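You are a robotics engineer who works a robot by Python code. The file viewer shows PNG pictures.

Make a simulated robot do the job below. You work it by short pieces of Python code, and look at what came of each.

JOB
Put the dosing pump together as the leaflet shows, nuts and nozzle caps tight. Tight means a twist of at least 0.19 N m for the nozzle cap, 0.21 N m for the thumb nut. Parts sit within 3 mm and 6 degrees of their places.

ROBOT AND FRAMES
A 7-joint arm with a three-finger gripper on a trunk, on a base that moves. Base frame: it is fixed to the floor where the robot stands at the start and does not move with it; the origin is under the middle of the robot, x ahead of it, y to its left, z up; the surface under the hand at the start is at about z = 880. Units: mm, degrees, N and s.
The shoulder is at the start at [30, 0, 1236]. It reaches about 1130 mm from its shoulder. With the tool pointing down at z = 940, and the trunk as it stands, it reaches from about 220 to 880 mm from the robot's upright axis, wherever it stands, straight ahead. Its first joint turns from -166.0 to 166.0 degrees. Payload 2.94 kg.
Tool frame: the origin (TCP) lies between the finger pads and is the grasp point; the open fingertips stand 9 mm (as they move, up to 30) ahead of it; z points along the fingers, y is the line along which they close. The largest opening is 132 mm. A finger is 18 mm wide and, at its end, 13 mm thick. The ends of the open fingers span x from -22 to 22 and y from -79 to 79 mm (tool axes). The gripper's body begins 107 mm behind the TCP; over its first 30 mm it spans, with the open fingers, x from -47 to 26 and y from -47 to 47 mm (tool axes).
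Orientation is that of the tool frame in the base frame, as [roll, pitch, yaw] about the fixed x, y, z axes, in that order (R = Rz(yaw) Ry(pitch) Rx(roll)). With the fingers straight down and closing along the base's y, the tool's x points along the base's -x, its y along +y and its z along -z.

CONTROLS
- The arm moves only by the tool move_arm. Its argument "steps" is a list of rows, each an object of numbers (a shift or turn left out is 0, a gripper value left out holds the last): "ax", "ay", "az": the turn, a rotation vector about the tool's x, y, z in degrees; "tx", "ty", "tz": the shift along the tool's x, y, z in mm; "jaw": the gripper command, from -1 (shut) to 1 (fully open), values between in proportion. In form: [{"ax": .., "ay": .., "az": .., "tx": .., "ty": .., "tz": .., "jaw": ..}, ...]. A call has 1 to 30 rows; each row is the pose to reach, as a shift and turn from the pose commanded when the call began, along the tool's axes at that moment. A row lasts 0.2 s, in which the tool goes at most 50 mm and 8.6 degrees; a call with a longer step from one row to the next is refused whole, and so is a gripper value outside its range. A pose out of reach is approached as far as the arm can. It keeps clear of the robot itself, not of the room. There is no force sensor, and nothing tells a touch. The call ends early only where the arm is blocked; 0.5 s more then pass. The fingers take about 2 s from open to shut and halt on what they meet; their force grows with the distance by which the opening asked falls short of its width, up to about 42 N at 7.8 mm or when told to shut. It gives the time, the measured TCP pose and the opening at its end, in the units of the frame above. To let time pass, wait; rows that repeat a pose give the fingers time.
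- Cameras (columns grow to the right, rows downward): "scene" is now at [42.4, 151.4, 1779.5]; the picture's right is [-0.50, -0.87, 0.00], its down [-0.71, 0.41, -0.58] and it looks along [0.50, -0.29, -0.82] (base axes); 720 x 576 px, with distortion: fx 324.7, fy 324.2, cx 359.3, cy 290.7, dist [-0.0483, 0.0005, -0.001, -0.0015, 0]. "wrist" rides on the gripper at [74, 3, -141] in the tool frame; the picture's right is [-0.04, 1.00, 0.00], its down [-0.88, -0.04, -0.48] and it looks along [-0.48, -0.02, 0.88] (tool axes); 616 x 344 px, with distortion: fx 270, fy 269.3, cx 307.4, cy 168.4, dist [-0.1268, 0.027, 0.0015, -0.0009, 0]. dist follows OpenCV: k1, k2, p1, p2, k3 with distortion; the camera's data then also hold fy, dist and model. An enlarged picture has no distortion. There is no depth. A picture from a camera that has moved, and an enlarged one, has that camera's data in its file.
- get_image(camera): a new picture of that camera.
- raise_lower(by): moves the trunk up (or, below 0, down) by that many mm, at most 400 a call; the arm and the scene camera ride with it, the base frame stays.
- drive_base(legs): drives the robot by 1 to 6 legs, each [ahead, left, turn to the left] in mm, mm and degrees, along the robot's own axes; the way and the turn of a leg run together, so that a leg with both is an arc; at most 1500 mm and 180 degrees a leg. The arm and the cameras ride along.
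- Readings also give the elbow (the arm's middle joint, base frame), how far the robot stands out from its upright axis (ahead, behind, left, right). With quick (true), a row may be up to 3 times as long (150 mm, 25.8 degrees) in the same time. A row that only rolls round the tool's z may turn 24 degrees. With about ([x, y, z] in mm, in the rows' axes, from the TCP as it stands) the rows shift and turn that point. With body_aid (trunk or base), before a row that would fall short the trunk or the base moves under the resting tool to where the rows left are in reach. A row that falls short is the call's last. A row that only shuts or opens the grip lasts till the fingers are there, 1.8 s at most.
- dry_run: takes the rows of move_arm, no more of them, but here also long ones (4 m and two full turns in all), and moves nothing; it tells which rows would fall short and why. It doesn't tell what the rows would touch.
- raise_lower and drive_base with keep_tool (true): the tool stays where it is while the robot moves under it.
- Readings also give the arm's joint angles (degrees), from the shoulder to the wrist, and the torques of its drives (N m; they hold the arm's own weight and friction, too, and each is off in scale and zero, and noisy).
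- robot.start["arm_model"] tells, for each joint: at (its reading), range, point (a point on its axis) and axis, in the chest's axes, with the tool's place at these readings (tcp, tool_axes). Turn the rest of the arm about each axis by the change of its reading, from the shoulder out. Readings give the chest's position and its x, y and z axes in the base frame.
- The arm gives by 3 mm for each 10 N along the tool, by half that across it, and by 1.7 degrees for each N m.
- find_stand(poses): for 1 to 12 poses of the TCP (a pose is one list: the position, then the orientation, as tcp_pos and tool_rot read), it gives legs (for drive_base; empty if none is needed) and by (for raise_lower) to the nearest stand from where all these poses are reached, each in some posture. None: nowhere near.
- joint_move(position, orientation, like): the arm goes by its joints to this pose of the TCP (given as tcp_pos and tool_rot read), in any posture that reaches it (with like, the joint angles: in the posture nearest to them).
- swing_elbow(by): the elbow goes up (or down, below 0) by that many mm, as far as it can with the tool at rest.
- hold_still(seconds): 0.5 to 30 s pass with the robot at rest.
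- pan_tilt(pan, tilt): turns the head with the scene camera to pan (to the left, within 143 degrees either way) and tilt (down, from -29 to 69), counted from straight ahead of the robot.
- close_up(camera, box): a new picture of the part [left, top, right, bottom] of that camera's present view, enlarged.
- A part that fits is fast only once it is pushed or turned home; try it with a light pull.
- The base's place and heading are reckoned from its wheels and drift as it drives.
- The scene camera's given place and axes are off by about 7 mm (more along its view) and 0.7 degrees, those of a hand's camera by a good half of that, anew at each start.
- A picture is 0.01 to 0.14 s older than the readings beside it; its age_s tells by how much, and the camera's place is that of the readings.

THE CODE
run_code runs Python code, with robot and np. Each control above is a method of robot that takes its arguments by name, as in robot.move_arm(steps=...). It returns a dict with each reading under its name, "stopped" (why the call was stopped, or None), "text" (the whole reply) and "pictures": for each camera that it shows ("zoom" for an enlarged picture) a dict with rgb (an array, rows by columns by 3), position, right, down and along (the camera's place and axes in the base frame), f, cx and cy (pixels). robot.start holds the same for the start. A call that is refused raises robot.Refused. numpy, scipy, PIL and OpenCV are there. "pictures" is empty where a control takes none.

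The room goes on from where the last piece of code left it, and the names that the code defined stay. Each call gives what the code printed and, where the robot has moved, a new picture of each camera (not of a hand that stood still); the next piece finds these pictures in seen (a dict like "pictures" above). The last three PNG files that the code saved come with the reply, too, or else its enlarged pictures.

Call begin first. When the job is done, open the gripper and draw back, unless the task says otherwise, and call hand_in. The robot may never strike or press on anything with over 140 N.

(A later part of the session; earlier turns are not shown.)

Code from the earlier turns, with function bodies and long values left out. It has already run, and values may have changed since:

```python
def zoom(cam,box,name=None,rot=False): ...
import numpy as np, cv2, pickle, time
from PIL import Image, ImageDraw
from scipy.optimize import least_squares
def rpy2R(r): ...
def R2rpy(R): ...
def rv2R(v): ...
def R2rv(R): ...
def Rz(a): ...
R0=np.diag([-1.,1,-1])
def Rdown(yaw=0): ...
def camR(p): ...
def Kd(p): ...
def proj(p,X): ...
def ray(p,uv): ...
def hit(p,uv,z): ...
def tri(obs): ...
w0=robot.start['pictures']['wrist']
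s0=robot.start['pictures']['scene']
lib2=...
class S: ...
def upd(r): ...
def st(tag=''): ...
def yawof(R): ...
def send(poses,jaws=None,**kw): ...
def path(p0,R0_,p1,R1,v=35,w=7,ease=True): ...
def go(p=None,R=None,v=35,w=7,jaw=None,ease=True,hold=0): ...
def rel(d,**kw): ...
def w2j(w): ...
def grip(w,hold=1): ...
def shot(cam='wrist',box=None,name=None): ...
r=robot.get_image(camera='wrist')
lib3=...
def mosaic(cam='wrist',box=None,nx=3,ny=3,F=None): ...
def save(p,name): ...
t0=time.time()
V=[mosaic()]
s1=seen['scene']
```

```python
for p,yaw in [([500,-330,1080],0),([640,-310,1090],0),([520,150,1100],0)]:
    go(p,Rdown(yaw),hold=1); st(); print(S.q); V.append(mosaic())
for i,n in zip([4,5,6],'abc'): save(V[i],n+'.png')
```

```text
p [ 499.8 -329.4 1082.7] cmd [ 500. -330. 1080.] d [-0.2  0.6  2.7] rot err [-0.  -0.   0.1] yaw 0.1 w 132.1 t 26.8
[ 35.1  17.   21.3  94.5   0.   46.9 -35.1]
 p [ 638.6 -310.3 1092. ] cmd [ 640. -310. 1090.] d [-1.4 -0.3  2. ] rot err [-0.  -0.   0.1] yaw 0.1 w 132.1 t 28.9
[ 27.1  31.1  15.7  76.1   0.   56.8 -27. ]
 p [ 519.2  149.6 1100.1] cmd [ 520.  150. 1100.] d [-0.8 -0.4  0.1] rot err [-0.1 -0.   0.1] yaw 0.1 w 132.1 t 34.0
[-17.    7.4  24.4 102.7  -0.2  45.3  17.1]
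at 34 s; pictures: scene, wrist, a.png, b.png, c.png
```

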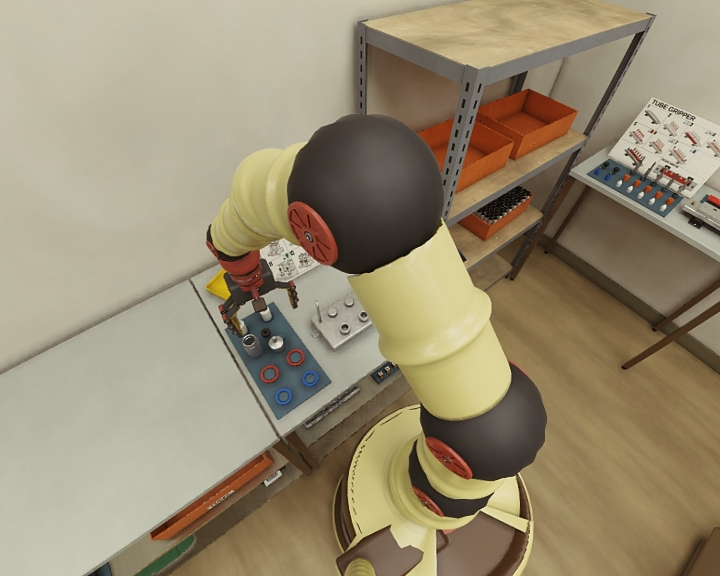

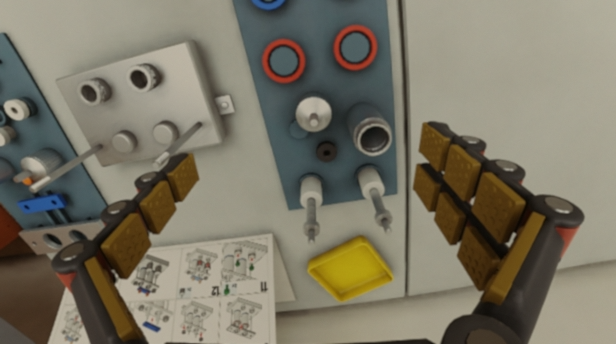

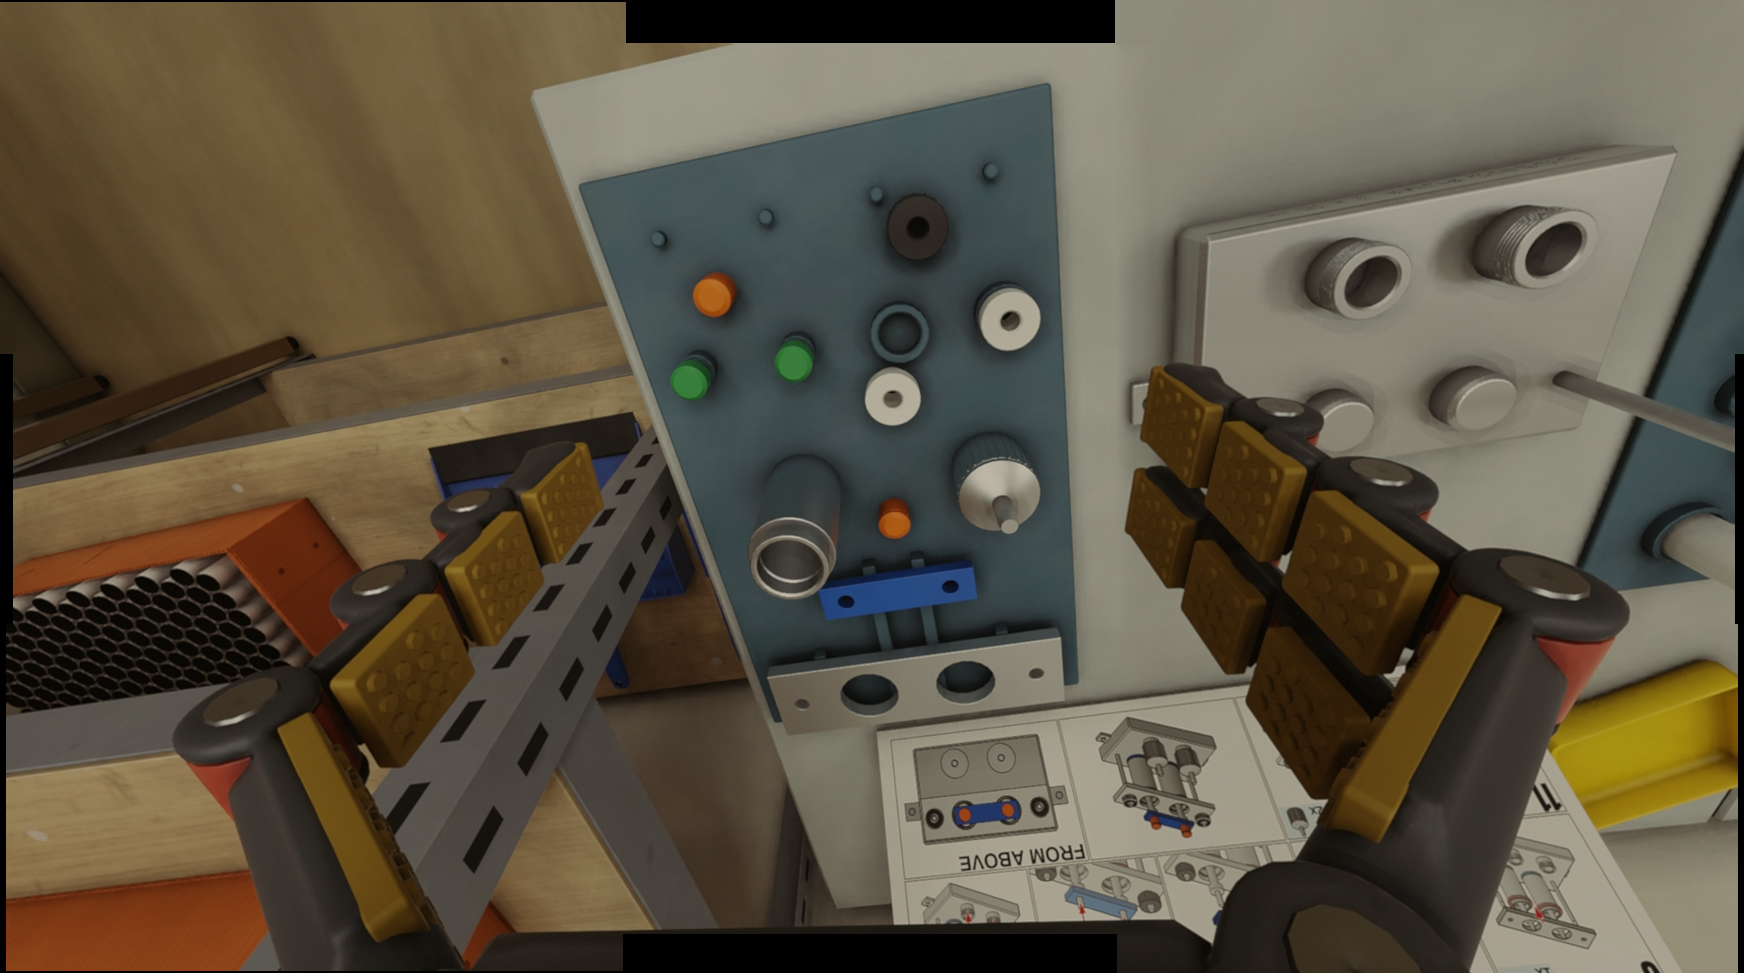

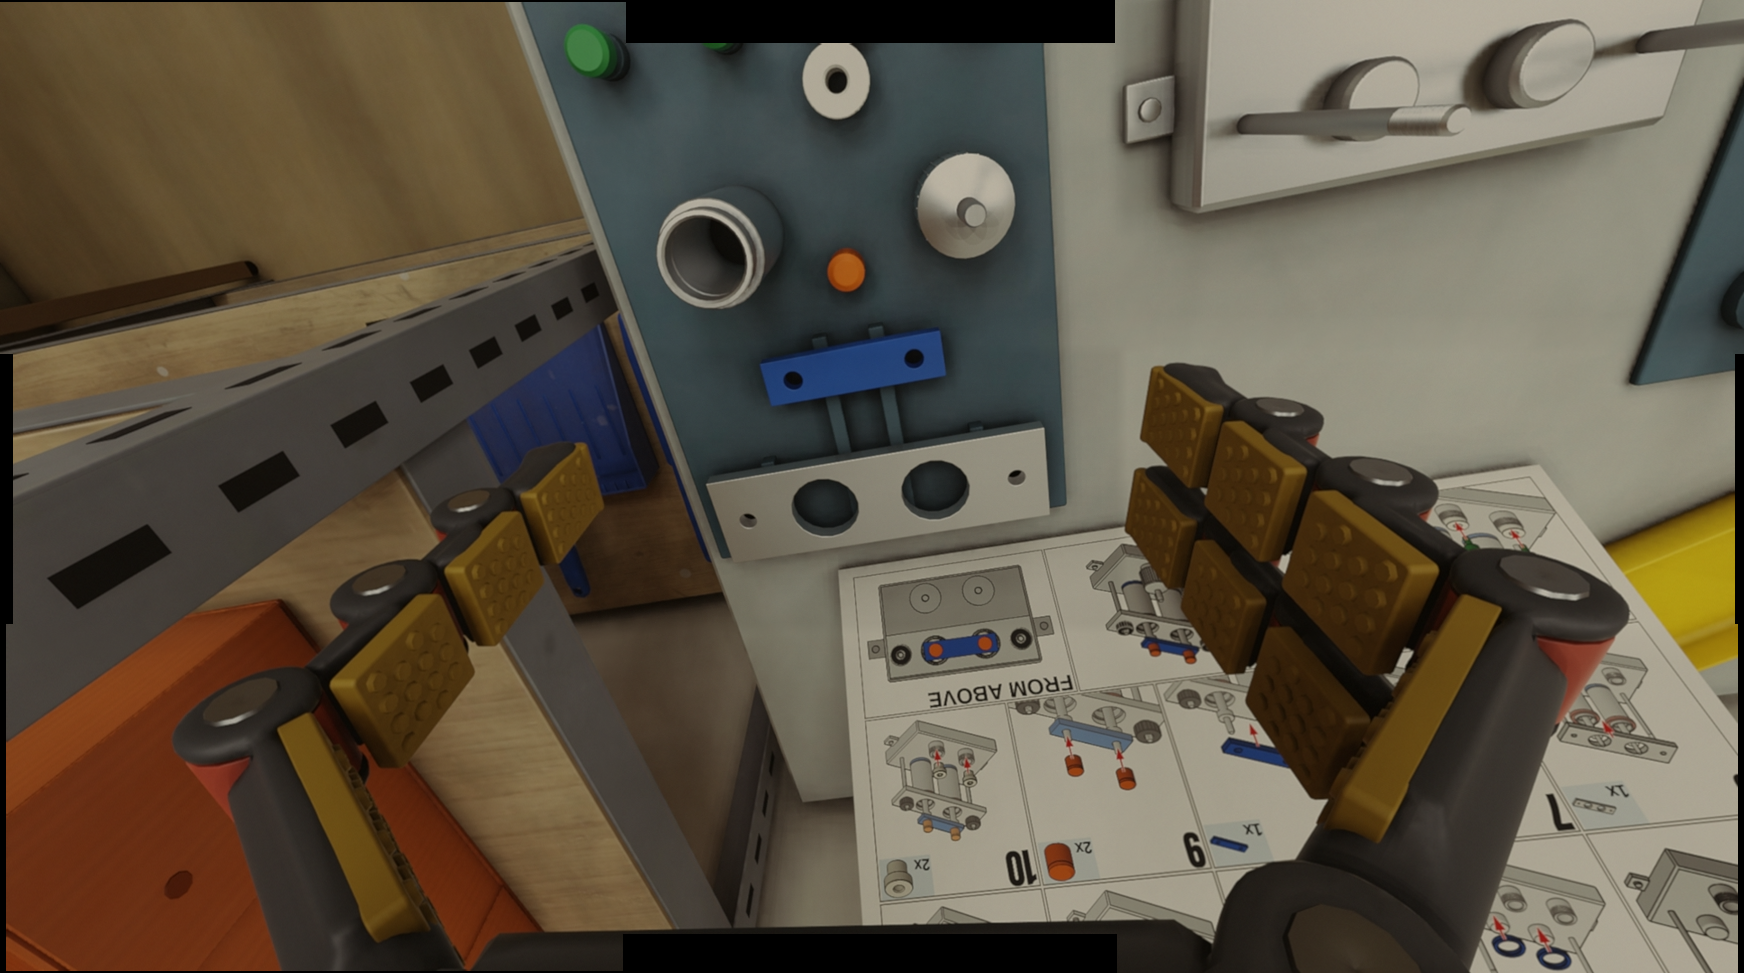

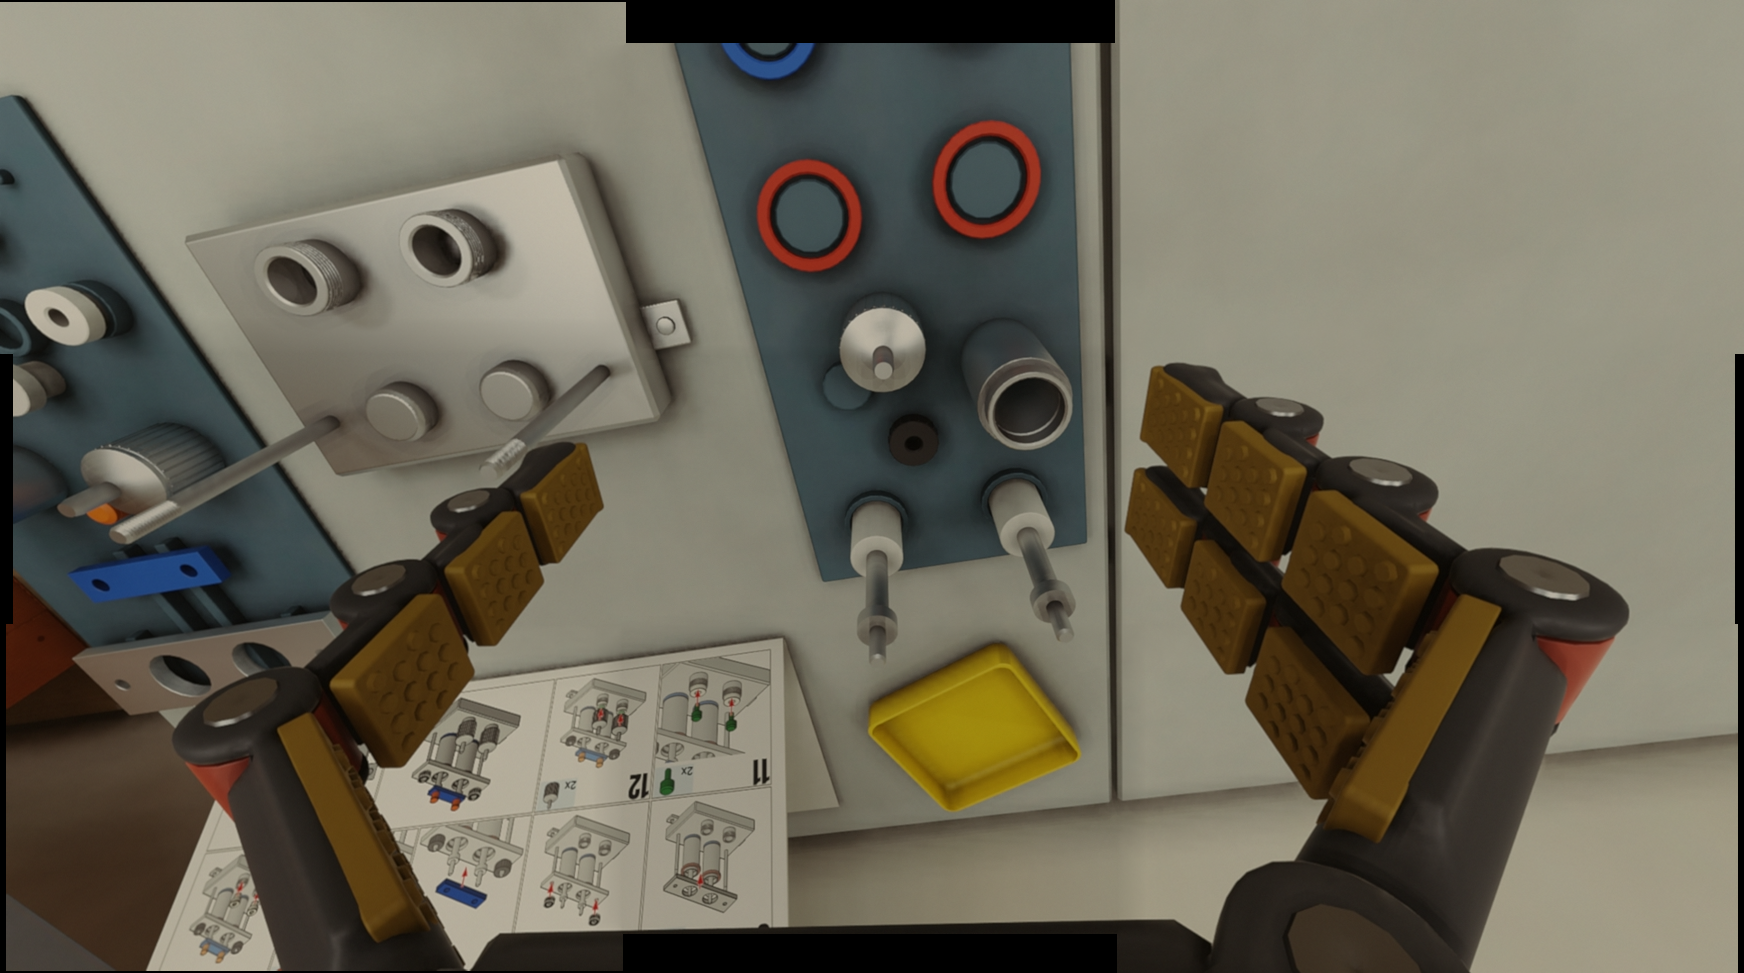

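```python
O=[dict(portL=(951,314),portR=(803,342),spigL=(959,443),spigR=(843,463),rodL=(1108,537),rodR=(724,596),blue1=(1296,96),blue2=(1500,55),red1=(1276,278),red2=(1457,245),seatA=(530,373),seatB=(448,441),nutR=(428,291),valveA=(344,409),valveB=(256,425),orA=(266,351),nozL=(1375,430),barL=(1520,468),plL=(671,687),plR=(464,716),yokeL=(566,608)),
dict(portR=(868,180),portL=(896,347),spigR=(708,222),spigL=(747,361),rodR=(575,91),rodL=(736,560),blue1=(1034,570),blue2=(1042,671),red1=(906,588),red2=(925,686),nutL=(725,655),nozL=(808,692),barL=(787,785),pisA=(563,779),pisB=(625,877)),
dict(portR=(933,280),portL=(815,381),spigR=(818,147),spigL=(713,253),rodL=(553,398),seatA=(1227,33),nutR=(1353,70),blue1=(693,594),blue2=(607,660),nutL=(360,391),nozL=(415,509),barL=(284,556),pisA=(30,336)),
dict(portL=(777,172),portR=(817,341),spigL=(950,146),spigR=(968,299),rodR=(1021,492),seatA=(867,572),seatB=(929,643),nutR=(803,623),valveA=(896,701),valveB=(909,754),orA=(854,728),orB=(1051,632),nozR=(1029,620),barR=(1038,772),yokeL=(1128,592),yokeR=(1128,668)),
dict(portR=(1372,279),portL=(1556,248),spigL=(1482,400),seatA=(1010,320),seatB=(892,399),nutR=(918,228),valveA=(793,362),valveB=(689,381),orA=(712,297),orB=(895,524),nozR=(1009,526),barR=(790,565),yokeL=(950,586),yokeR=(846,601),plL=(1036,673),plR=(801,703),bigL=(965,681),bigR=(869,695)),
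dict(seatB=(836,80),valveB=(586,50),orB=(846,272),nozR=(974,214),barR=(706,258),yokeL=(914,358),yokeR=(793,380),plL=(1016,477),plR=(748,520),bigL=(935,489),bigR=(825,507),rodR=(1458,120),spigL=(1557,60)),
dict(portL=(436,249),portR=(291,278),spigL=(508,392),spigR=(395,412),rodL=(490,470),rodR=(120,535),red1=(809,215),red2=(987,179),nozL=(883,369),barL=(1028,410),nutL=(913,443),pisA=(877,658),pisB=(1065,634),seatA=(58,316),yokeL=(188,570),yokeR=(100,584),plR=(122,685))]
for v in V: print(v['tR'].T@(v['position']-v['tp']), R2rv(v['tR'].T@camR(v)))
names=sorted({k for o in O for k in o})
X0={n:tri([(V[i],o[n]) for i,o in enumerate(O) if n in o])[0] for n in names}
def fix(p,c,d=None):
    q=dict(p); R=camR(p); pos=p['position']+R@c[:3]; R=R@rv2R(c[3:6])
    if d is not None: pos=pos+d[:3]; R=rv2R(d[3:])@R
    q.update(position=pos,right=R[:,0],down=R[:,1],along=R[:,2])
    if len(c)>6: q['f']=p['f']*(1+c[6])
    return q
def res(x):
    c=x[:7]; D=x[7:7+6*len(O)].reshape(-1,6); X=x[7+6*len(O):].reshape(-1,3); out=[]
    for i,o in enumerate(O):
        q=fix(V[i],c,D[i]); ks=list(o)
        out.append(((proj(q,X[[names.index(k) for k in ks]])-np.array([o[k] for k in ks]))/0.8).ravel())
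    out.append((D/np.array([.3,.3,.3,.06,.06,.06])).ravel()); out.append(c/np.array([4,4,4,.5,.5,.5,.01]))
    return np.concatenate(out)
x0=np.r_[np.zeros(7+6*len(O)),np.array([X0[n] for n in names]).ravel()]
sol=least_squares(res,x0,loss='soft_l1'); x=sol.x
print('c',x[:6],x[6]); print(x[7:7+6*len(O)].reshape(-1,6)); print('rms',np.sqrt(np.mean(sol.fun**2)))
C=np.linalg.inv(sol.jac.T@sol.jac); print('sd',np.sqrt(np.diag(C))[:7])
P=dict(zip(names,x[7+6*len(O):].reshape(-1,3)))
for n in names: print(n,P[n])
CAL=x[:7].copy()
```

```text
[  72.84    2.24 -139.87] [-21.84 -22.89  90.29]
[  73.75    2.21 -140.73] [-22.05 -22.95  90.46]
[  74.29    1.87 -142.46] [-21.91 -22.94  90.45]
[  74.5     4.72 -140.03] [-21.88 -22.83  90.4 ]
[  73.4     2.63 -140.  ] [-21.83 -22.99  90.51]
[  71.79    3.23 -141.  ] [-21.81 -23.03  90.54]
[  72.99    3.59 -138.71] [-21.81 -23.    90.54]
c [ 2.48  1.31  0.81 -0.12 -0.39  0.  ] 0.002439629977451966
[[-0.07  0.16  0.88  0.   -0.   -0.12]
 [ 0.29  0.06  0.01 -0.05 -0.02 -0.03]
 [-0.01 -0.58 -0.54 -0.04  0.    0.04]
 [-0.47 -0.03  0.11 -0.01  0.04  0.02]
 [ 0.2   0.01 -0.1   0.   -0.03 -0.04]
 [-0.09  0.01 -0.15 -0.03 -0.01  0.01]
 [ 0.04  0.07  0.1   0.05 -0.    0.06]]
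rms 0.7282885226784563
sd [0.39 2.02 3.66 0.07 0.06 0.07 0.  ]
barL [560.6  219.49 970.99]
barR [ 609.92 -371.96  969.98]
bigL [ 750.62 -277.74  910.42]
bigR [ 758.71 -341.17  912.39]
blue1 [403.38 112.44 905.39]
blue2 [392.3  194.61 907.91]
nozL [543.23 155.96 958.39]
nozR [ 600.46 -266.15  956.53]
nutL [603.85 171.29 908.92]
nutR [ 469.47 -305.52  906.31]
orA [ 496.71 -405.42  904.22]
orB [ 629.65 -320.72  905.52]
pisA [ 661.16  148.59 1018.32]
pisB [ 647.9   231.97 1018.99]
plL [ 744.76 -232.07  910.75]
plR [ 767.03 -387.42  910.48]
portL [486.07 -41.86 936.13]
portR [ 495.99 -113.26  935.58]
red1 [482.83 123.44 905.42]
red2 [471.02 207.67 905.95]
rodL [ 551.68   10.27 1028.73]
rodR [ 574.03 -144.91 1028.18]
seatA [ 512.4  -262.22  912.41]
seatB [ 549.95 -319.93  912.72]
spigL [557.81 -35.79 927.47]
spigR [567.16 -99.21 926.3 ]
valveA [ 527.38 -367.94  915.3 ]
valveB [ 534.84 -421.28  914.87]
yokeL [ 673.64 -288.42  908.31]
yokeR [ 682.57 -352.1   908.18]
at 34 s; pictures: none, as the robot has not moved
```

```python
go([420,-80,1130],Rdown(0),hold=1); st()
G={}
for w in [60,40,20,0]:
    grip(w); robot.hold_still(seconds=1.0); r=upd(robot.hold_still(seconds=0.5)); print(w,S.w,S.p)
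    G[w]=shot('wrist',[200,70,420,250]); G[w]['w']=S.w
    G[(w,'s')]=shot('scene',[310,230,430,350])
a=np.vstack([np.hstack([G[60]['rgb'],G[40]['rgb']]),np.hstack([G[20]['rgb'],G[0]['rgb']])]); print(a.shape); save(a,'a.png')
a=np.vstack([np.hstack([G[60,'s']['rgb'],G[40,'s']['rgb']]),np.hstack([G[20,'s']['rgb'],G[0,'s']['rgb']])]); print(a.shape); save(a,'b.png')
```

```text
p [ 418.   -80.8 1129. ] cmd [ 420.  -80. 1130.] d [-2.  -0.8 -1. ] rot err [-0.1 -0.   0.1] yaw 0.1 w 132.1 t 37.3
60 60.0 [ 418.7  -83.5 1128.8]
40 40.1 [ 418.3  -83.3 1128.9]
20 20.0 [ 418.1  -83.2 1128.5]
0 0.0 [ 417.7  -82.4 1130.6]
(692, 1232, 3)
(1158, 1440, 3)
at 48 s; pictures: scene, wrist, a.png, b.png
```

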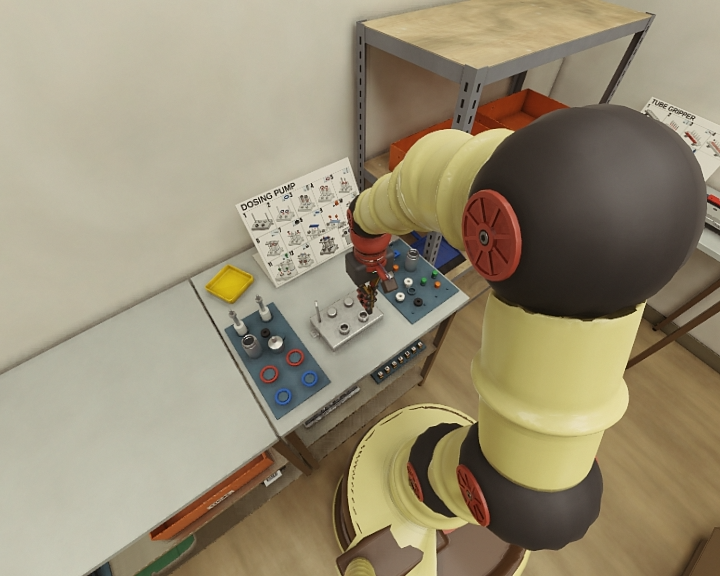

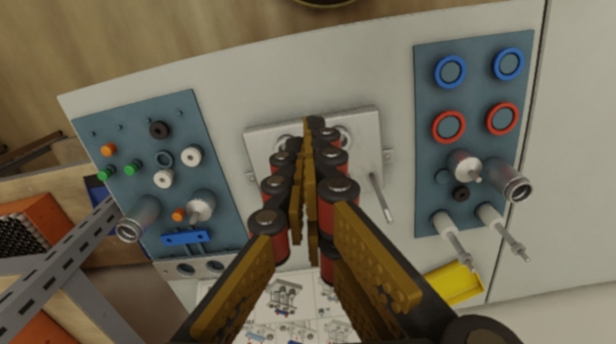

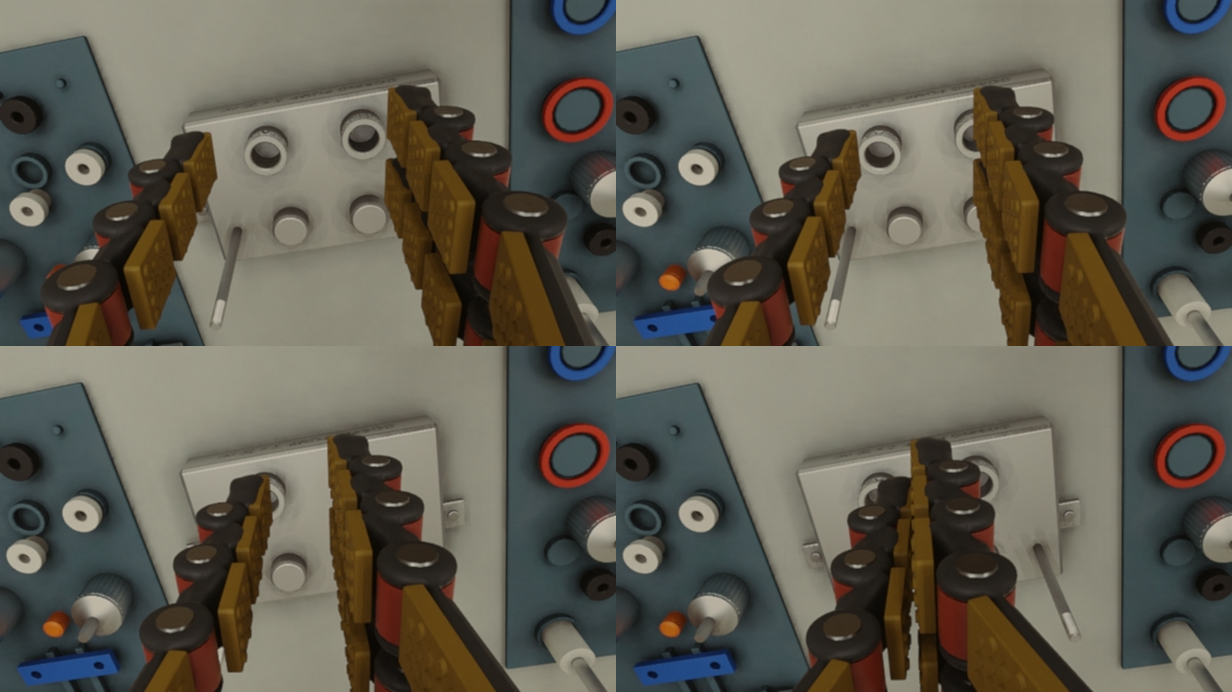

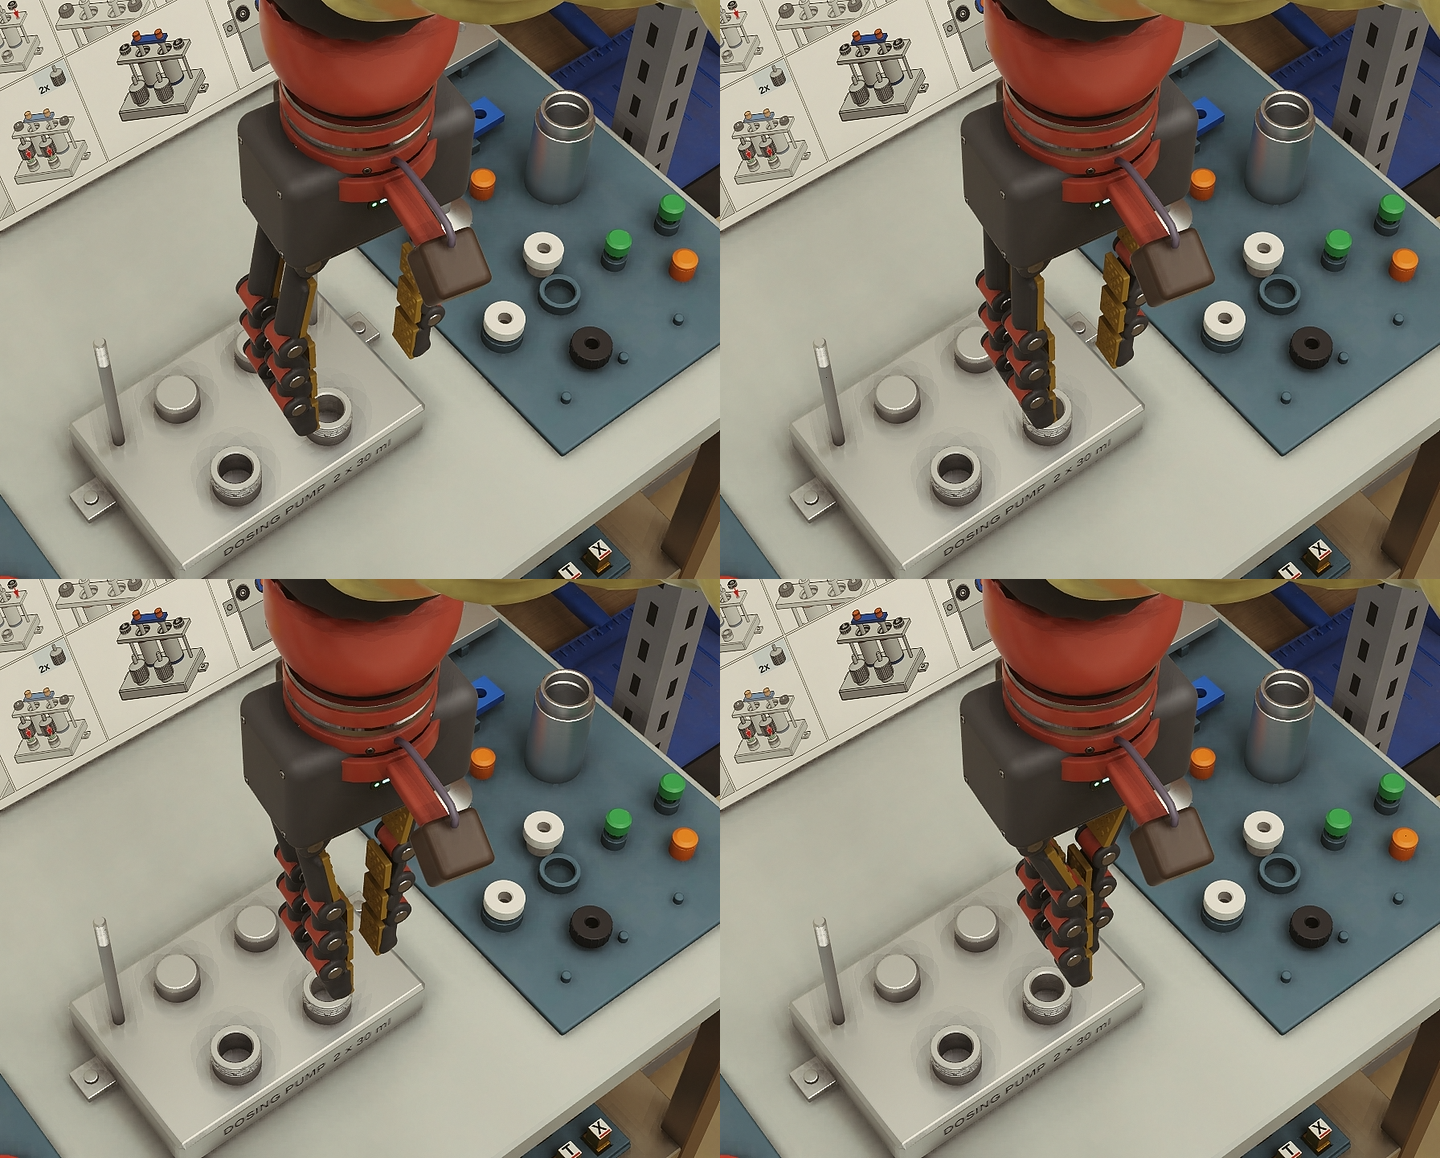

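```python
for w in [60,40,20,0]:
    g=G[w]; print(w,g['position'],g['tp'],R2rv(camR(g)@camR(G[60]).T),g['f'],g['cx'],g['cy'], 'scene',G[w,'s']['position'])
    a=cv2.cvtColor(G[60]['rgb'].astype('uint8'),cv2.COLOR_RGB2GRAY).astype(np.float32); b=cv2.cvtColor(g['rgb'].astype('uint8'),cv2.COLOR_RGB2GRAY).astype(np.float32)
    for sl in [np.s_[40:150,0:100],np.s_[0:150,520:616]]:
        M=np.eye(2,3,dtype=np.float32); cv2.findTransformECC(a[sl],b[sl],M,cv2.MOTION_TRANSLATION); print('   shift px',M[:,2])
for i in range(4):
    r=upd(robot.hold_still(seconds=0.5)); g=robot.get_image(camera='wrist')['pictures']['wrist']; print(S.p,g['position'],r['tool_rot'],r['joint angles'],r['joint torques'],r['chest position'])
```

```text
60 [ 346.   -77.4 1270.3] [ 418.7  -83.5 1128.8] [0. 0. 0.] 498.5 302.4 190.2 scene [  41.9  152.4 1783.5]
   shift px [0. 0.]
   shift px [-0.  0.]
40 [ 344.4  -78.9 1269.6] [ 418.3  -83.3 1128.9] [ 0.42 -0.23  0.05] 498.5 302.4 190.2 scene [  41.9  152.4 1783.5]
   shift px [-3.11  0.07]
   shift px [-3.44 -1.05]
20 [ 344.4  -78.7 1269.2] [ 418.1  -83.2 1128.5] [ 0.39 -0.17  0.05] 498.5 302.4 190.2 scene [  41.9  152.4 1783.5]
   shift px [-3.18  0.74]
   shift px [-3.24 -0.3 ]
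0 [ 345.   -78.3 1271.4] [ 417.7  -82.4 1130.6] [ 0.47 -0.04  0.05] 498.5 302.4 190.2 scene [  41.9  152.4 1783.5]
   shift px [-2.65  1.07]
   shift px [-3.65  0.08]
[ 417.7  -82.4 1130.6] [ 345.   -78.3 1271.4] [179.9, -0.1, -180.0] [12.1, -8.5, 25.5, 118.1, 0.2, 44.9, -12.2] [1.55, -14.89, -18.22, -9.51, 0.03, 0.56, 0.03] [3.3, 0.7, 1239.8]
[ 417.7  -82.4 1130.7] [ 345.   -78.3 1271.4] [179.9, -0.1, -180.0] [12.1, -8.5, 25.5, 118.1, 0.2, 44.9, -12.2] [1.33, -14.94, -18.2, -9.62, -0.01, 0.51, 0.02] [3.3, 0.7, 1239.8]
[ 417.7  -82.4 1130.6] [ 345.   -78.3 1271.4] [179.9, -0.1, -180.0] [12.1, -8.5, 25.5, 118.1, 0.2, 44.9, -12.2] [1.32, -15.09, -17.9, -9.47, 0.03, 0.48, -0.05] [3.3, 0.7, 1239.8]
[ 417.6  -82.4 1130.6] [ 345.   -78.3 1271.4] [179.9, -0.1, -180.0] [12.1, -8.5, 25.5, 118.1, 0.2, 44.9, -12.2] [1.47, -15.14, -18.23, -9.75, 0.0, 0.49, 0.01] [3.3, 0.7, 1239.8]
at 50 s; pictures: scene, wrist
```

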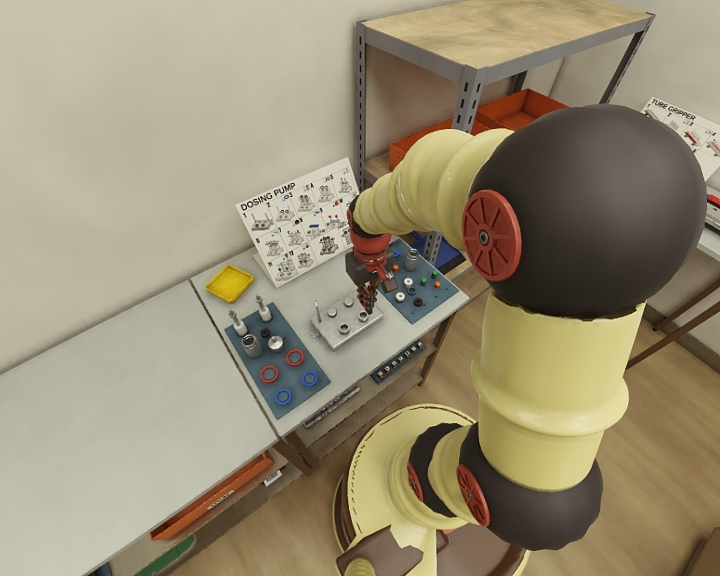

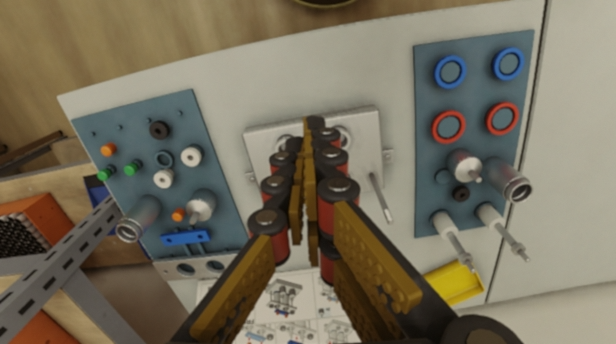

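```python
lib4=r'''
from scipy.ndimage import map_coordinates, gaussian_filter
def fix(p,c,d=None):
    q=dict(p); R=camR(p); pos=p['position']+R@c[:3]; R=R@rv2R(c[3:6])
    if d is not None: pos=pos+d[:3]; R=rv2R(d[3:])@R
    q.update(position=pos,right=R[:,0],down=R[:,1],along=R[:,2])
    if len(c)>6: q['f']=p['f']*(1+c[6])
    return q
def pj(p,X):
    Xc=(np.atleast_2d(X)-p['position'])@np.stack([p['right'],p['down'],p['along']],1)
    return Xc[:,:2]/Xc[:,2:]*p['f']+[p['cx'],p['cy']]
def bp(p,uv,z):
    uv=np.atleast_2d(np.array(uv,float))
    v=np.c_[(uv-[p['cx'],p['cy']])/p['f'],np.ones(len(uv))]@np.stack([p['right'],p['down'],p['along']])
    return p['position']+v*((z-p['position'][2])/v[:,2])[:,None]
def ortho(p,c,half=30,s=8,z=None):
    """picture rectified on the plane z; up = +x, left = +y"""
    n=int(2*half*s)+1; a=(np.arange(n)-half*s)/s
    X=np.stack([c[0]-np.repeat(a,n),c[1]-np.tile(a,n),np.full(n*n,c[2] if z is None else z)],1)
    uv=pj(p,X).astype(np.float32).reshape(n,n,2)
    return cv2.remap(p['rgb'].astype('uint8'),uv[...,0],uv[...,1],cv2.INTER_CUBIC)
def grid(ims,nc):
    h=max(i.shape[0] for i in ims); w=max(i.shape[1] for i in ims); nr=-(-len(ims)//nc)
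    o=np.zeros((nr*h,nc*w,3),'uint8')
    for k,i in enumerate(ims): o[k//nc*h:k//nc*h+i.shape[0],k%nc*w:k%nc*w+i.shape[1]]=i
    return o
def ticks(im,s,step=5,txt=''):
    im=im.copy(); n=im.shape[0]; c=n//2
    for k in range(-int(c/s/step),int(c/s/step)+1):
        x=int(round(c+k*step*s)); L=5 if k%2==0 else 3
        cv2.line(im,(x,c-L),(x,c+L),(255,0,255),1); cv2.line(im,(c-L,x),(c+L,x),(255,0,255),1)
    cv2.putText(im,txt,(3,14),0,0.5,(255,255,0),1)
    return im
'''
open('lib4.py','w').write(lib4); exec(lib4)
D=x[7:7+6*len(O)].reshape(-1,6)
VF=[fix(V[i],CAL,D[i]) for i in range(len(O))]
def best(n):
    c=[i for i,o in enumerate(O) if n in o]
    return min(c,key=lambda i:np.linalg.norm((VF[i]['position']-P[n])[:2]))
ims=[ticks(ortho(VF[best(n)],P[n],30,5),5,txt=n+' %d'%best(n)) for n in names]
save(grid(ims,6),'a.png')
```

```text
at 50 s; pictures: a.png
```

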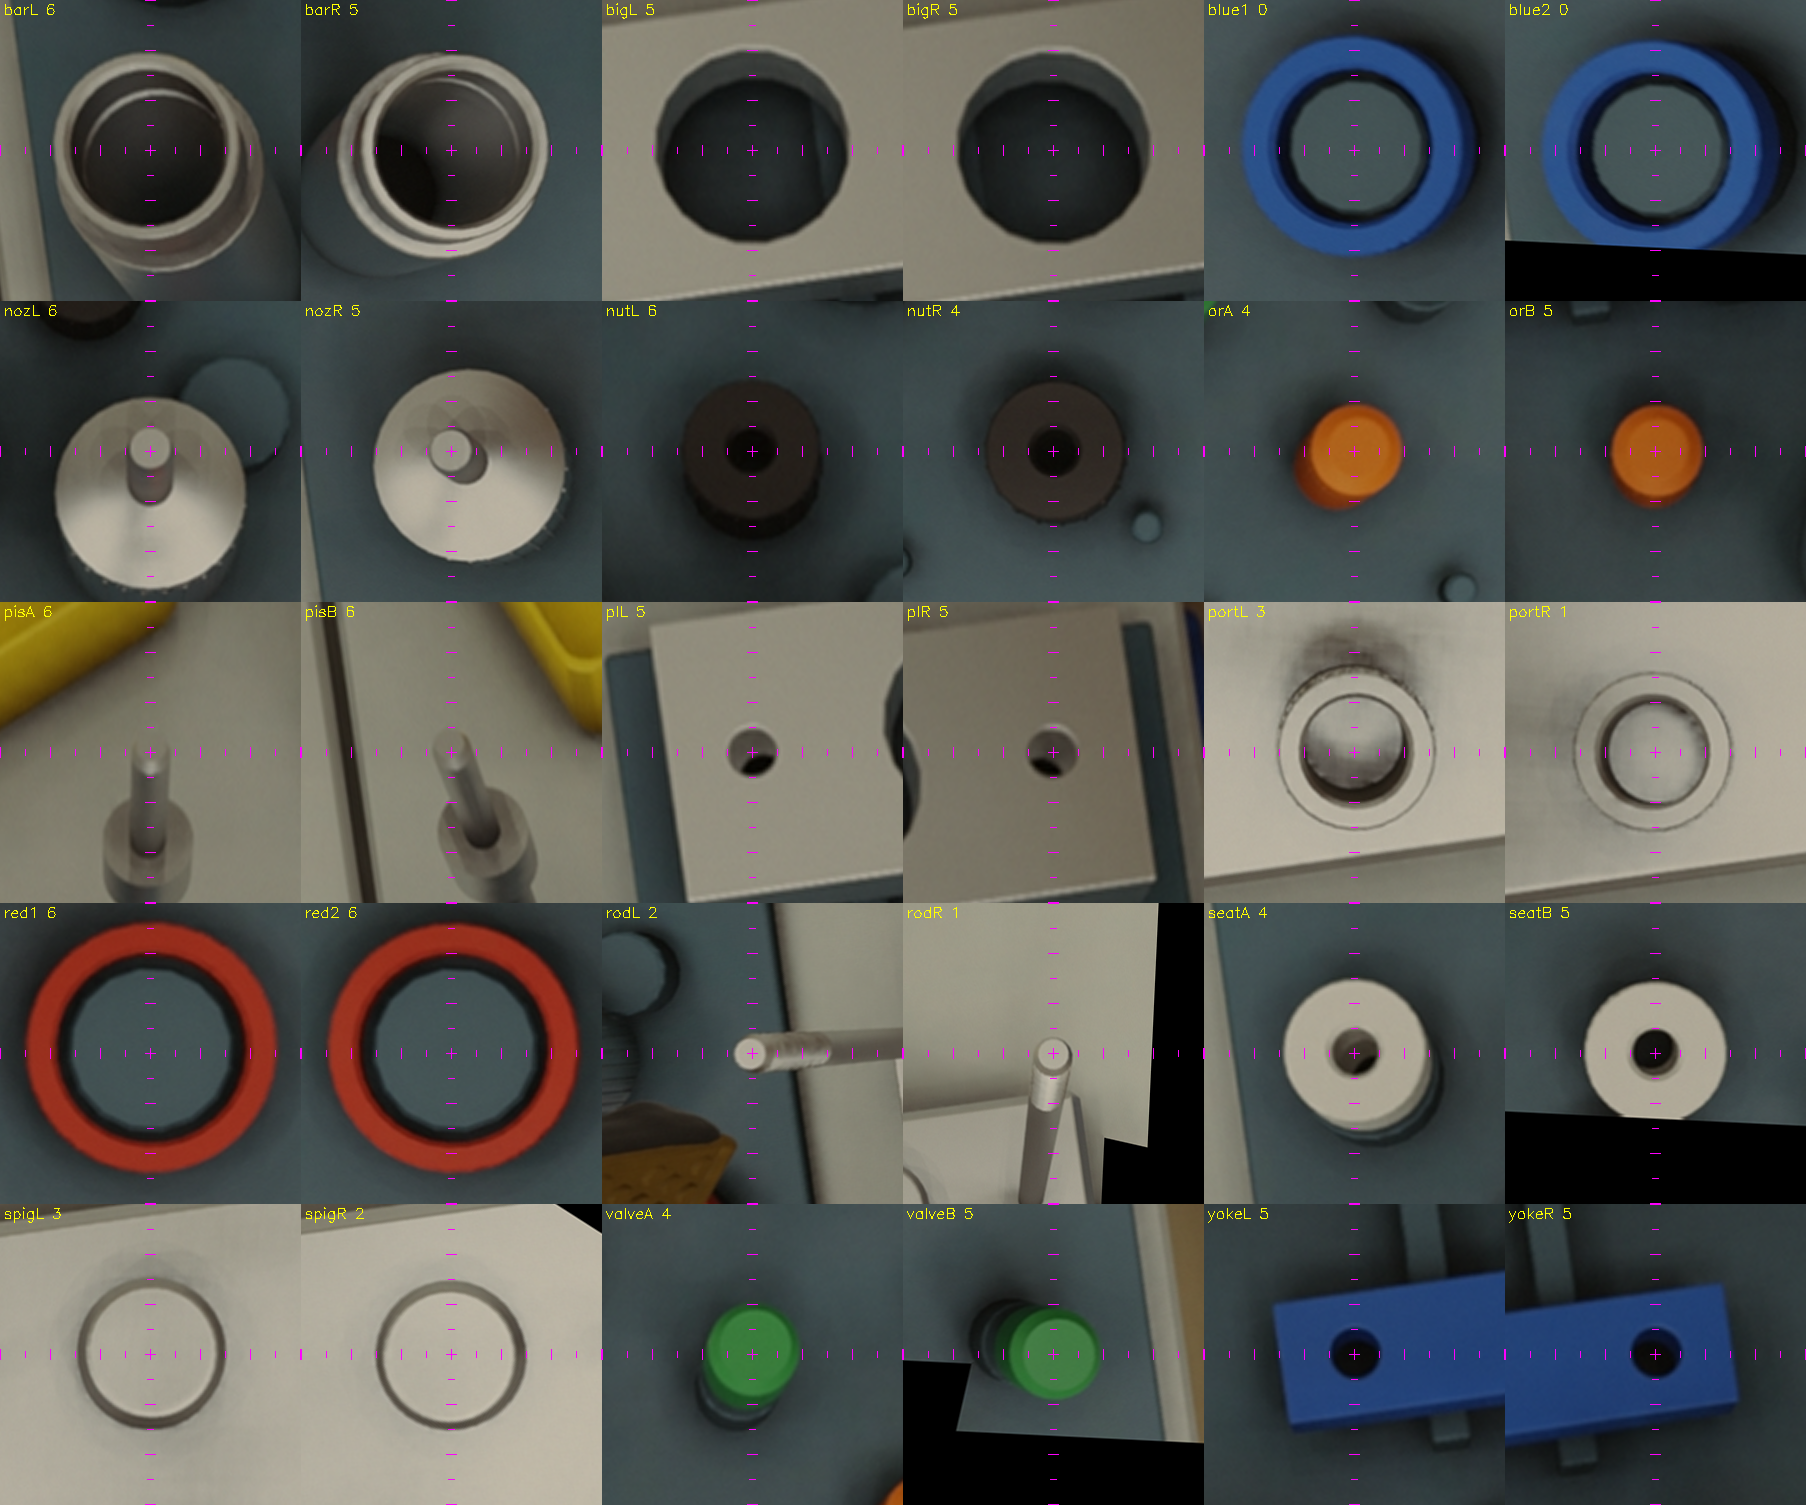

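```python
lib5=r'''
def prep(p):
    if 'g' not in p:
        im=np.sqrt(p['rgb'].astype(np.float32)+4)*16
        p['g']=cv2.GaussianBlur(im,(0,0),max(0.7,p['f']/1100))
        p['ok']=cv2.erode((p['rgb'].sum(2)>0).astype('uint8'),np.ones((9,9),'uint8'),borderValue=0)
    return p
def edges(p,c,r,win=0.8,n=48,thr=1.2,sign=0,arc=None,nrm=None):
    """edge points near a level circle; win in mm; sign>0: brighter outside"""
    prep(p); a=np.arange(n)*2*np.pi/n
    if arc is not None: a=np.radians(np.linspace(arc[0],arc[1],n))
    d=np.c_[np.cos(a),np.sin(a),0*a]
    if nrm is not None: d=d@nrm.T
    dist=np.linalg.norm(np.array(c)-p['position']); mmpx=dist/p['f']
    if (np.array(c)-p['position'])@p['along']<30: return np.zeros((0,2))
    h=mmpx/3; t=np.arange(-win-3*h,win+3.01*h,h)
    X=np.array(c)+d[:,None,:]*(r+t)[None,:,None]
    uv=pj(p,X.reshape(-1,3)).reshape(n,len(t),2)
    ok=map_coordinates(p['ok'],[uv[...,1],uv[...,0]],order=0).min(1)>0
    I=np.stack([map_coordinates(p['g'][...,k],[uv[...,1],uv[...,0]],order=3,prefilter=False) for k in range(3)],-1)
    g=np.gradient(I,axis=1)*3; m=np.linalg.norm(g,axis=2)/1.73
    if sign: m=m*(np.sign(g.sum(2))==sign)
    out=[]
    for i in range(n):
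        if not ok[i]: continue
        k=np.argmax(m[i,2:-2])+2
        if m[i,k]<thr or m[i,k]<m[i,k-1] or m[i,k]<m[i,k+1] or k<=2 or k>=len(t)-3: continue
        den=m[i,k-1]-2*m[i,k]+m[i,k+1]; o=0.5*(m[i,k-1]-m[i,k+1])/den if den<0 else 0
        out.append(uv[i,k]+o*(uv[i,k+1]-uv[i,k-1])/2)
    return np.array(out).reshape(-1,2)
def cres(p,uv,c,r):
    X=bp(p,uv,c[2]); return np.linalg.norm(X[:,:2]-c[:2],axis=1)-r
'''
open('lib5.py','w').write(lib5); exec(lib5)
# circles: feature -> list of (radius key, sign)
RAD=dict(port_i=11.3,port_o=15.4,spig=13.2,blue_o=22,blue_i=15.8,red_o=25,red_i=19,seat_o=14,seat_i=5,nut_i=5,nut_o=14,pl=5,big=19,yoke=5,bar_o=19,bar_i=16,rod=3.2,valve=7.2,orange=7.2,noz=4)
CIR=[]
for n in names:
    if n[:4]=='port': CIR+=[(n,'port_i',1),(n,'port_o',-1)]
    if n[:4]=='spig': CIR+=[(n,'spig',-1)]
    if n[:4]=='blue': CIR+=[(n,'blue_o',0),(n,'blue_i',1)]
    if n[:3]=='red': CIR+=[(n,'red_o',0),(n,'red_i',1)]
    if n[:4]=='seat': CIR+=[(n,'seat_o',-1),(n,'seat_i',1)]
    if n[:3]=='nut': CIR+=[(n,'nut_i',1),(n,'nut_o',0)]
    if n[:2]=='pl': CIR+=[(n,'pl',1)]
    if n[:3]=='big': CIR+=[(n,'big',1)]
    if n[:4]=='yoke': CIR+=[(n,'yoke',1)]
    if n[:3]=='bar': CIR+=[(n,'bar_o',-1),(n,'bar_i',1)]
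    if n[:3]=='rod': CIR+=[(n,'rod',-1)]
    if n[:3]=='val': CIR+=[(n,'valve',-1)]
    if n[:2]=='or': CIR+=[(n,'orange',-1)]
    if n[:3]=='noz': CIR+=[(n,'noz',-1)]
from scipy.sparse import lil_matrix
def BA(V,vis,CAL,D,P,RAD,win,sp=0.7,sr=0.1,usef=False):
    nm=sorted({c[0] for c in CIR}); rk=sorted(RAD); nv=len(V)
    for v in V: prep(v)
    E=[]
    for i in range(nv):
        q=fix(V[i],CAL,D[i])
        for n,k,s in CIR:
            if n in vis[i]:
                e=edges(q,P[n],RAD[k],win,n=32,sign=s)
                if len(e)>=8: E.append((i,nm.index(n),rk.index(k),e))
    o1=7;o2=o1+6*nv;o3=o2+3*len(nm)
    def f(x):
        qs=[fix(V[i],x[:7],x[o1+6*i:o1+6*i+6]) for i in range(nv)]
        out=[cres(qs[i],e,x[o2+3*j:o2+3*j+3],x[o3+k])/0.15*0.5 for i,j,k,e in E]
        out=[np.sign(o)*np.sqrt(np.log1p((o/0.5)**2))*0.5 for o in out]
        out.append((x[o1:o2].reshape(-1,6)/np.array([sp]*3+[sr]*3)).ravel()); out.append(x[:7]/np.array([4,4,4,.5,.5,.5,.01 if usef else 1e-5]))
        out.append((x[o2:]-x0[o2:])/5)
        return np.concatenate(out)
    x0=np.r_[CAL,np.array(D).ravel(),np.array([P[n] for n in nm]).ravel(),[RAD[k] for k in rk]]
    m=len(f(x0)); Sp=lil_matrix((m,len(x0))); a=0
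    for i,j,k,e in E:
        for cols in [range(7),range(o1+6*i,o1+6*i+6),range(o2+3*j,o2+3*j+3),[o3+k]]:
            for c in cols: Sp[a:a+len(e),c]=1
        a+=len(e)
    for c in list(range(o1,o2))+list(range(7))+list(range(o2,len(x0))): Sp[a,c]=1; a+=1
    from scipy.optimize._numdiff import approx_derivative, group_columns
    Sp=Sp.tocsr(); gr=group_columns(Sp)
    J=lambda x: approx_derivative(f,x,method='2-point',abs_step=1e-5,sparsity=(Sp,gr)).toarray()
    s=least_squares(f,x0,jac=J,max_nfev=15); x=s.x
    P2=dict(P); P2.update({n:x[o2+3*j:o2+3*j+3] for j,n in enumerate(nm)})
    qs=[fix(V[i],x[:7],x[o1+6*i:o1+6*i+6]) for i in range(nv)]
    rr=np.concatenate([cres(qs[i],e,x[o2+3*j:o2+3*j+3],x[o3+k]) for i,j,k,e in E])
    print('n',len(rr),'median abs',np.median(abs(rr)),'sd cal',np.sqrt(np.diag(np.linalg.inv(s.jac.T@s.jac)))[:7])
    return x[:7],x[o1:o2].reshape(-1,6),P2,dict(zip(rk,x[o3:]))
vis=[set(o) for o in O]
t0=time.time()
for win in [1.3,0.8,0.6]:
    CAL,D,P,RAD=BA(V,vis,CAL,D,P,RAD,win); print(time.time()-t0)
print(CAL);print(D);print({k:round(v,2) for k,v in RAD.items()})
for n in names: print(n,P[n])
cm=[[480,-80,1100],[500,-60,1090],[500,-80,1090],[520,-100,1090],[500,-330,1080],[640,-310,1090],[520,150,1100]]; cy=[0,90,150,-90,0,0,0]
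for i,v in enumerate(V):
    q=fix(v,CAL,D[i]); print(i,'vs tcp',v['tR'].T@(q['position']-v['tp']),R2rv(v['tR'].T@camR(q)),'vs cmd',Rdown(cy[i]).T@(q['position']-cm[i]),R2rv(Rdown(cy[i]).T@camR(q)))
```

```text
n 4221 median abs 0.11486195052293624 sd cal [0.32 0.56 0.97 0.04 0.06 0.09 0.  ]
7.143403768539429
n 4442 median abs 0.10827856864325192 sd cal [0.31 0.55 0.96 0.04 0.06 0.09 0.  ]
12.391716003417969
n 4233 median abs 0.0949335567657652 sd cal [0.31 0.55 0.96 0.04 0.06 0.09 0.  ]
17.35895800590515
[ 2.32  1.13  2.09 -0.   -0.35  0.08  0.  ]
[[-0.02  0.04  0.3  -0.02 -0.04 -0.12]
 [ 0.74  0.05 -0.11 -0.06 -0.02  0.03]
 [-0.09 -0.68 -0.75  0.01  0.    0.02]
 [-0.67 -0.22  0.38 -0.04  0.05 -0.07]
 [ 0.44  0.55 -0.76 -0.02 -0.04  0.07]
 [-0.31  0.12 -0.04  0.07  0.08  0.01]
 [-0.07  0.14  0.94  0.04 -0.02  0.04]]
{'bar_i': np.float64(15.47), 'bar_o': np.float64(18.15), 'big': np.float64(19.03), 'blue_i': np.float64(15.47), 'blue_o': np.float64(21.59), 'noz': np.float64(4.13), 'nut_i': np.float64(4.67), 'nut_o': np.float64(13.91), 'orange': np.float64(7.81), 'pl': np.float64(4.54), 'port_i': np.float64(11.38), 'port_o': np.float64(15.24), 'red_i': np.float64(18.88), 'red_o': np.float64(25.05), 'rod': np.float64(3.02), 'seat_i': np.float64(4.55), 'seat_o': np.float64(14.13), 'spig': np.float64(12.95), 'valve': np.float64(8.15), 'yoke': np.float64(4.77)}
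barL [560.69 219.96 971.21]
barR [ 609.05 -371.37  970.63]
bigL [ 749.17 -277.11  911.09]
bigR [ 757.8  -340.41  911.31]
blue1 [404.03 112.2  904.91]
blue2 [392.39 196.11 905.54]
nozL [543.76 156.01 957.32]
nozR [ 599.69 -265.4   956.65]
nutL [604.64 171.39 907.12]
nutR [ 468.75 -304.99  906.08]
orA [ 495.65 -402.8   906.48]
orB [ 627.95 -319.82  905.55]
pisA [ 661.16  148.59 1018.32]
pisB [ 647.9   231.97 1018.99]
plL [ 743.2  -231.47  910.64]
plR [ 764.6  -385.95  910.68]
portL [486.4  -41.97 936.31]
portR [ 496.37 -113.29  935.82]
red1 [483.34 123.39 905.43]
red2 [471.58 207.58 905.45]
rodL [ 551.86    9.63 1029.13]
rodR [ 573.48 -145.04 1029.01]
seatA [ 512.04 -261.9   912.85]
seatB [ 548.89 -318.97  913.21]
spigL [557.98 -35.93 929.11]
spigR [566.82 -99.3  929.2 ]
valveA [ 526.3  -366.48  917.1 ]
valveB [ 533.82 -419.23  916.86]
yokeL [ 672.24 -287.85  908.51]
yokeR [ 681.09 -351.28  908.55]
0 vs tcp [  70.79    4.51 -138.87] [-21.59 -23.22  90.56] vs cmd [  71.54    3.17 -139.6 ] [-21.58 -23.06  90.6 ]
1 vs tcp [  71.6     3.7  -139.33] [-21.74 -23.17  90.6 ] vs cmd [  72.76    5.89 -140.2 ] [-21.77 -23.28  90.36]
2 vs tcp [  72.46    4.73 -140.41] [-21.66 -23.21  90.59] vs cmd [  72.92    4.52 -140.46] [-21.75 -22.95  90.56]
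3 vs tcp [  72.19    6.28 -139.11] [-21.61 -23.18  90.61] vs cmd [  70.29    5.06 -139.57] [-21.52 -22.98  90.76]
4 vs tcp [  70.86    5.39 -137.94] [-21.61 -23.28  90.6 ] vs cmd [  71.07    5.87 -140.64] [-21.62 -23.25  90.5 ]
5 vs tcp [  70.01    5.57 -139.66] [-21.54 -23.18  90.72] vs cmd [  71.42    5.15 -141.66] [-21.56 -23.15  90.62]
6 vs tcp [  70.97    5.94 -138.35] [-21.61 -23.23  90.67] vs cmd [  71.78    5.66 -138.44] [-21.55 -23.28  90.54]
at 50 s; pictures: none, as the robot has not moved
```

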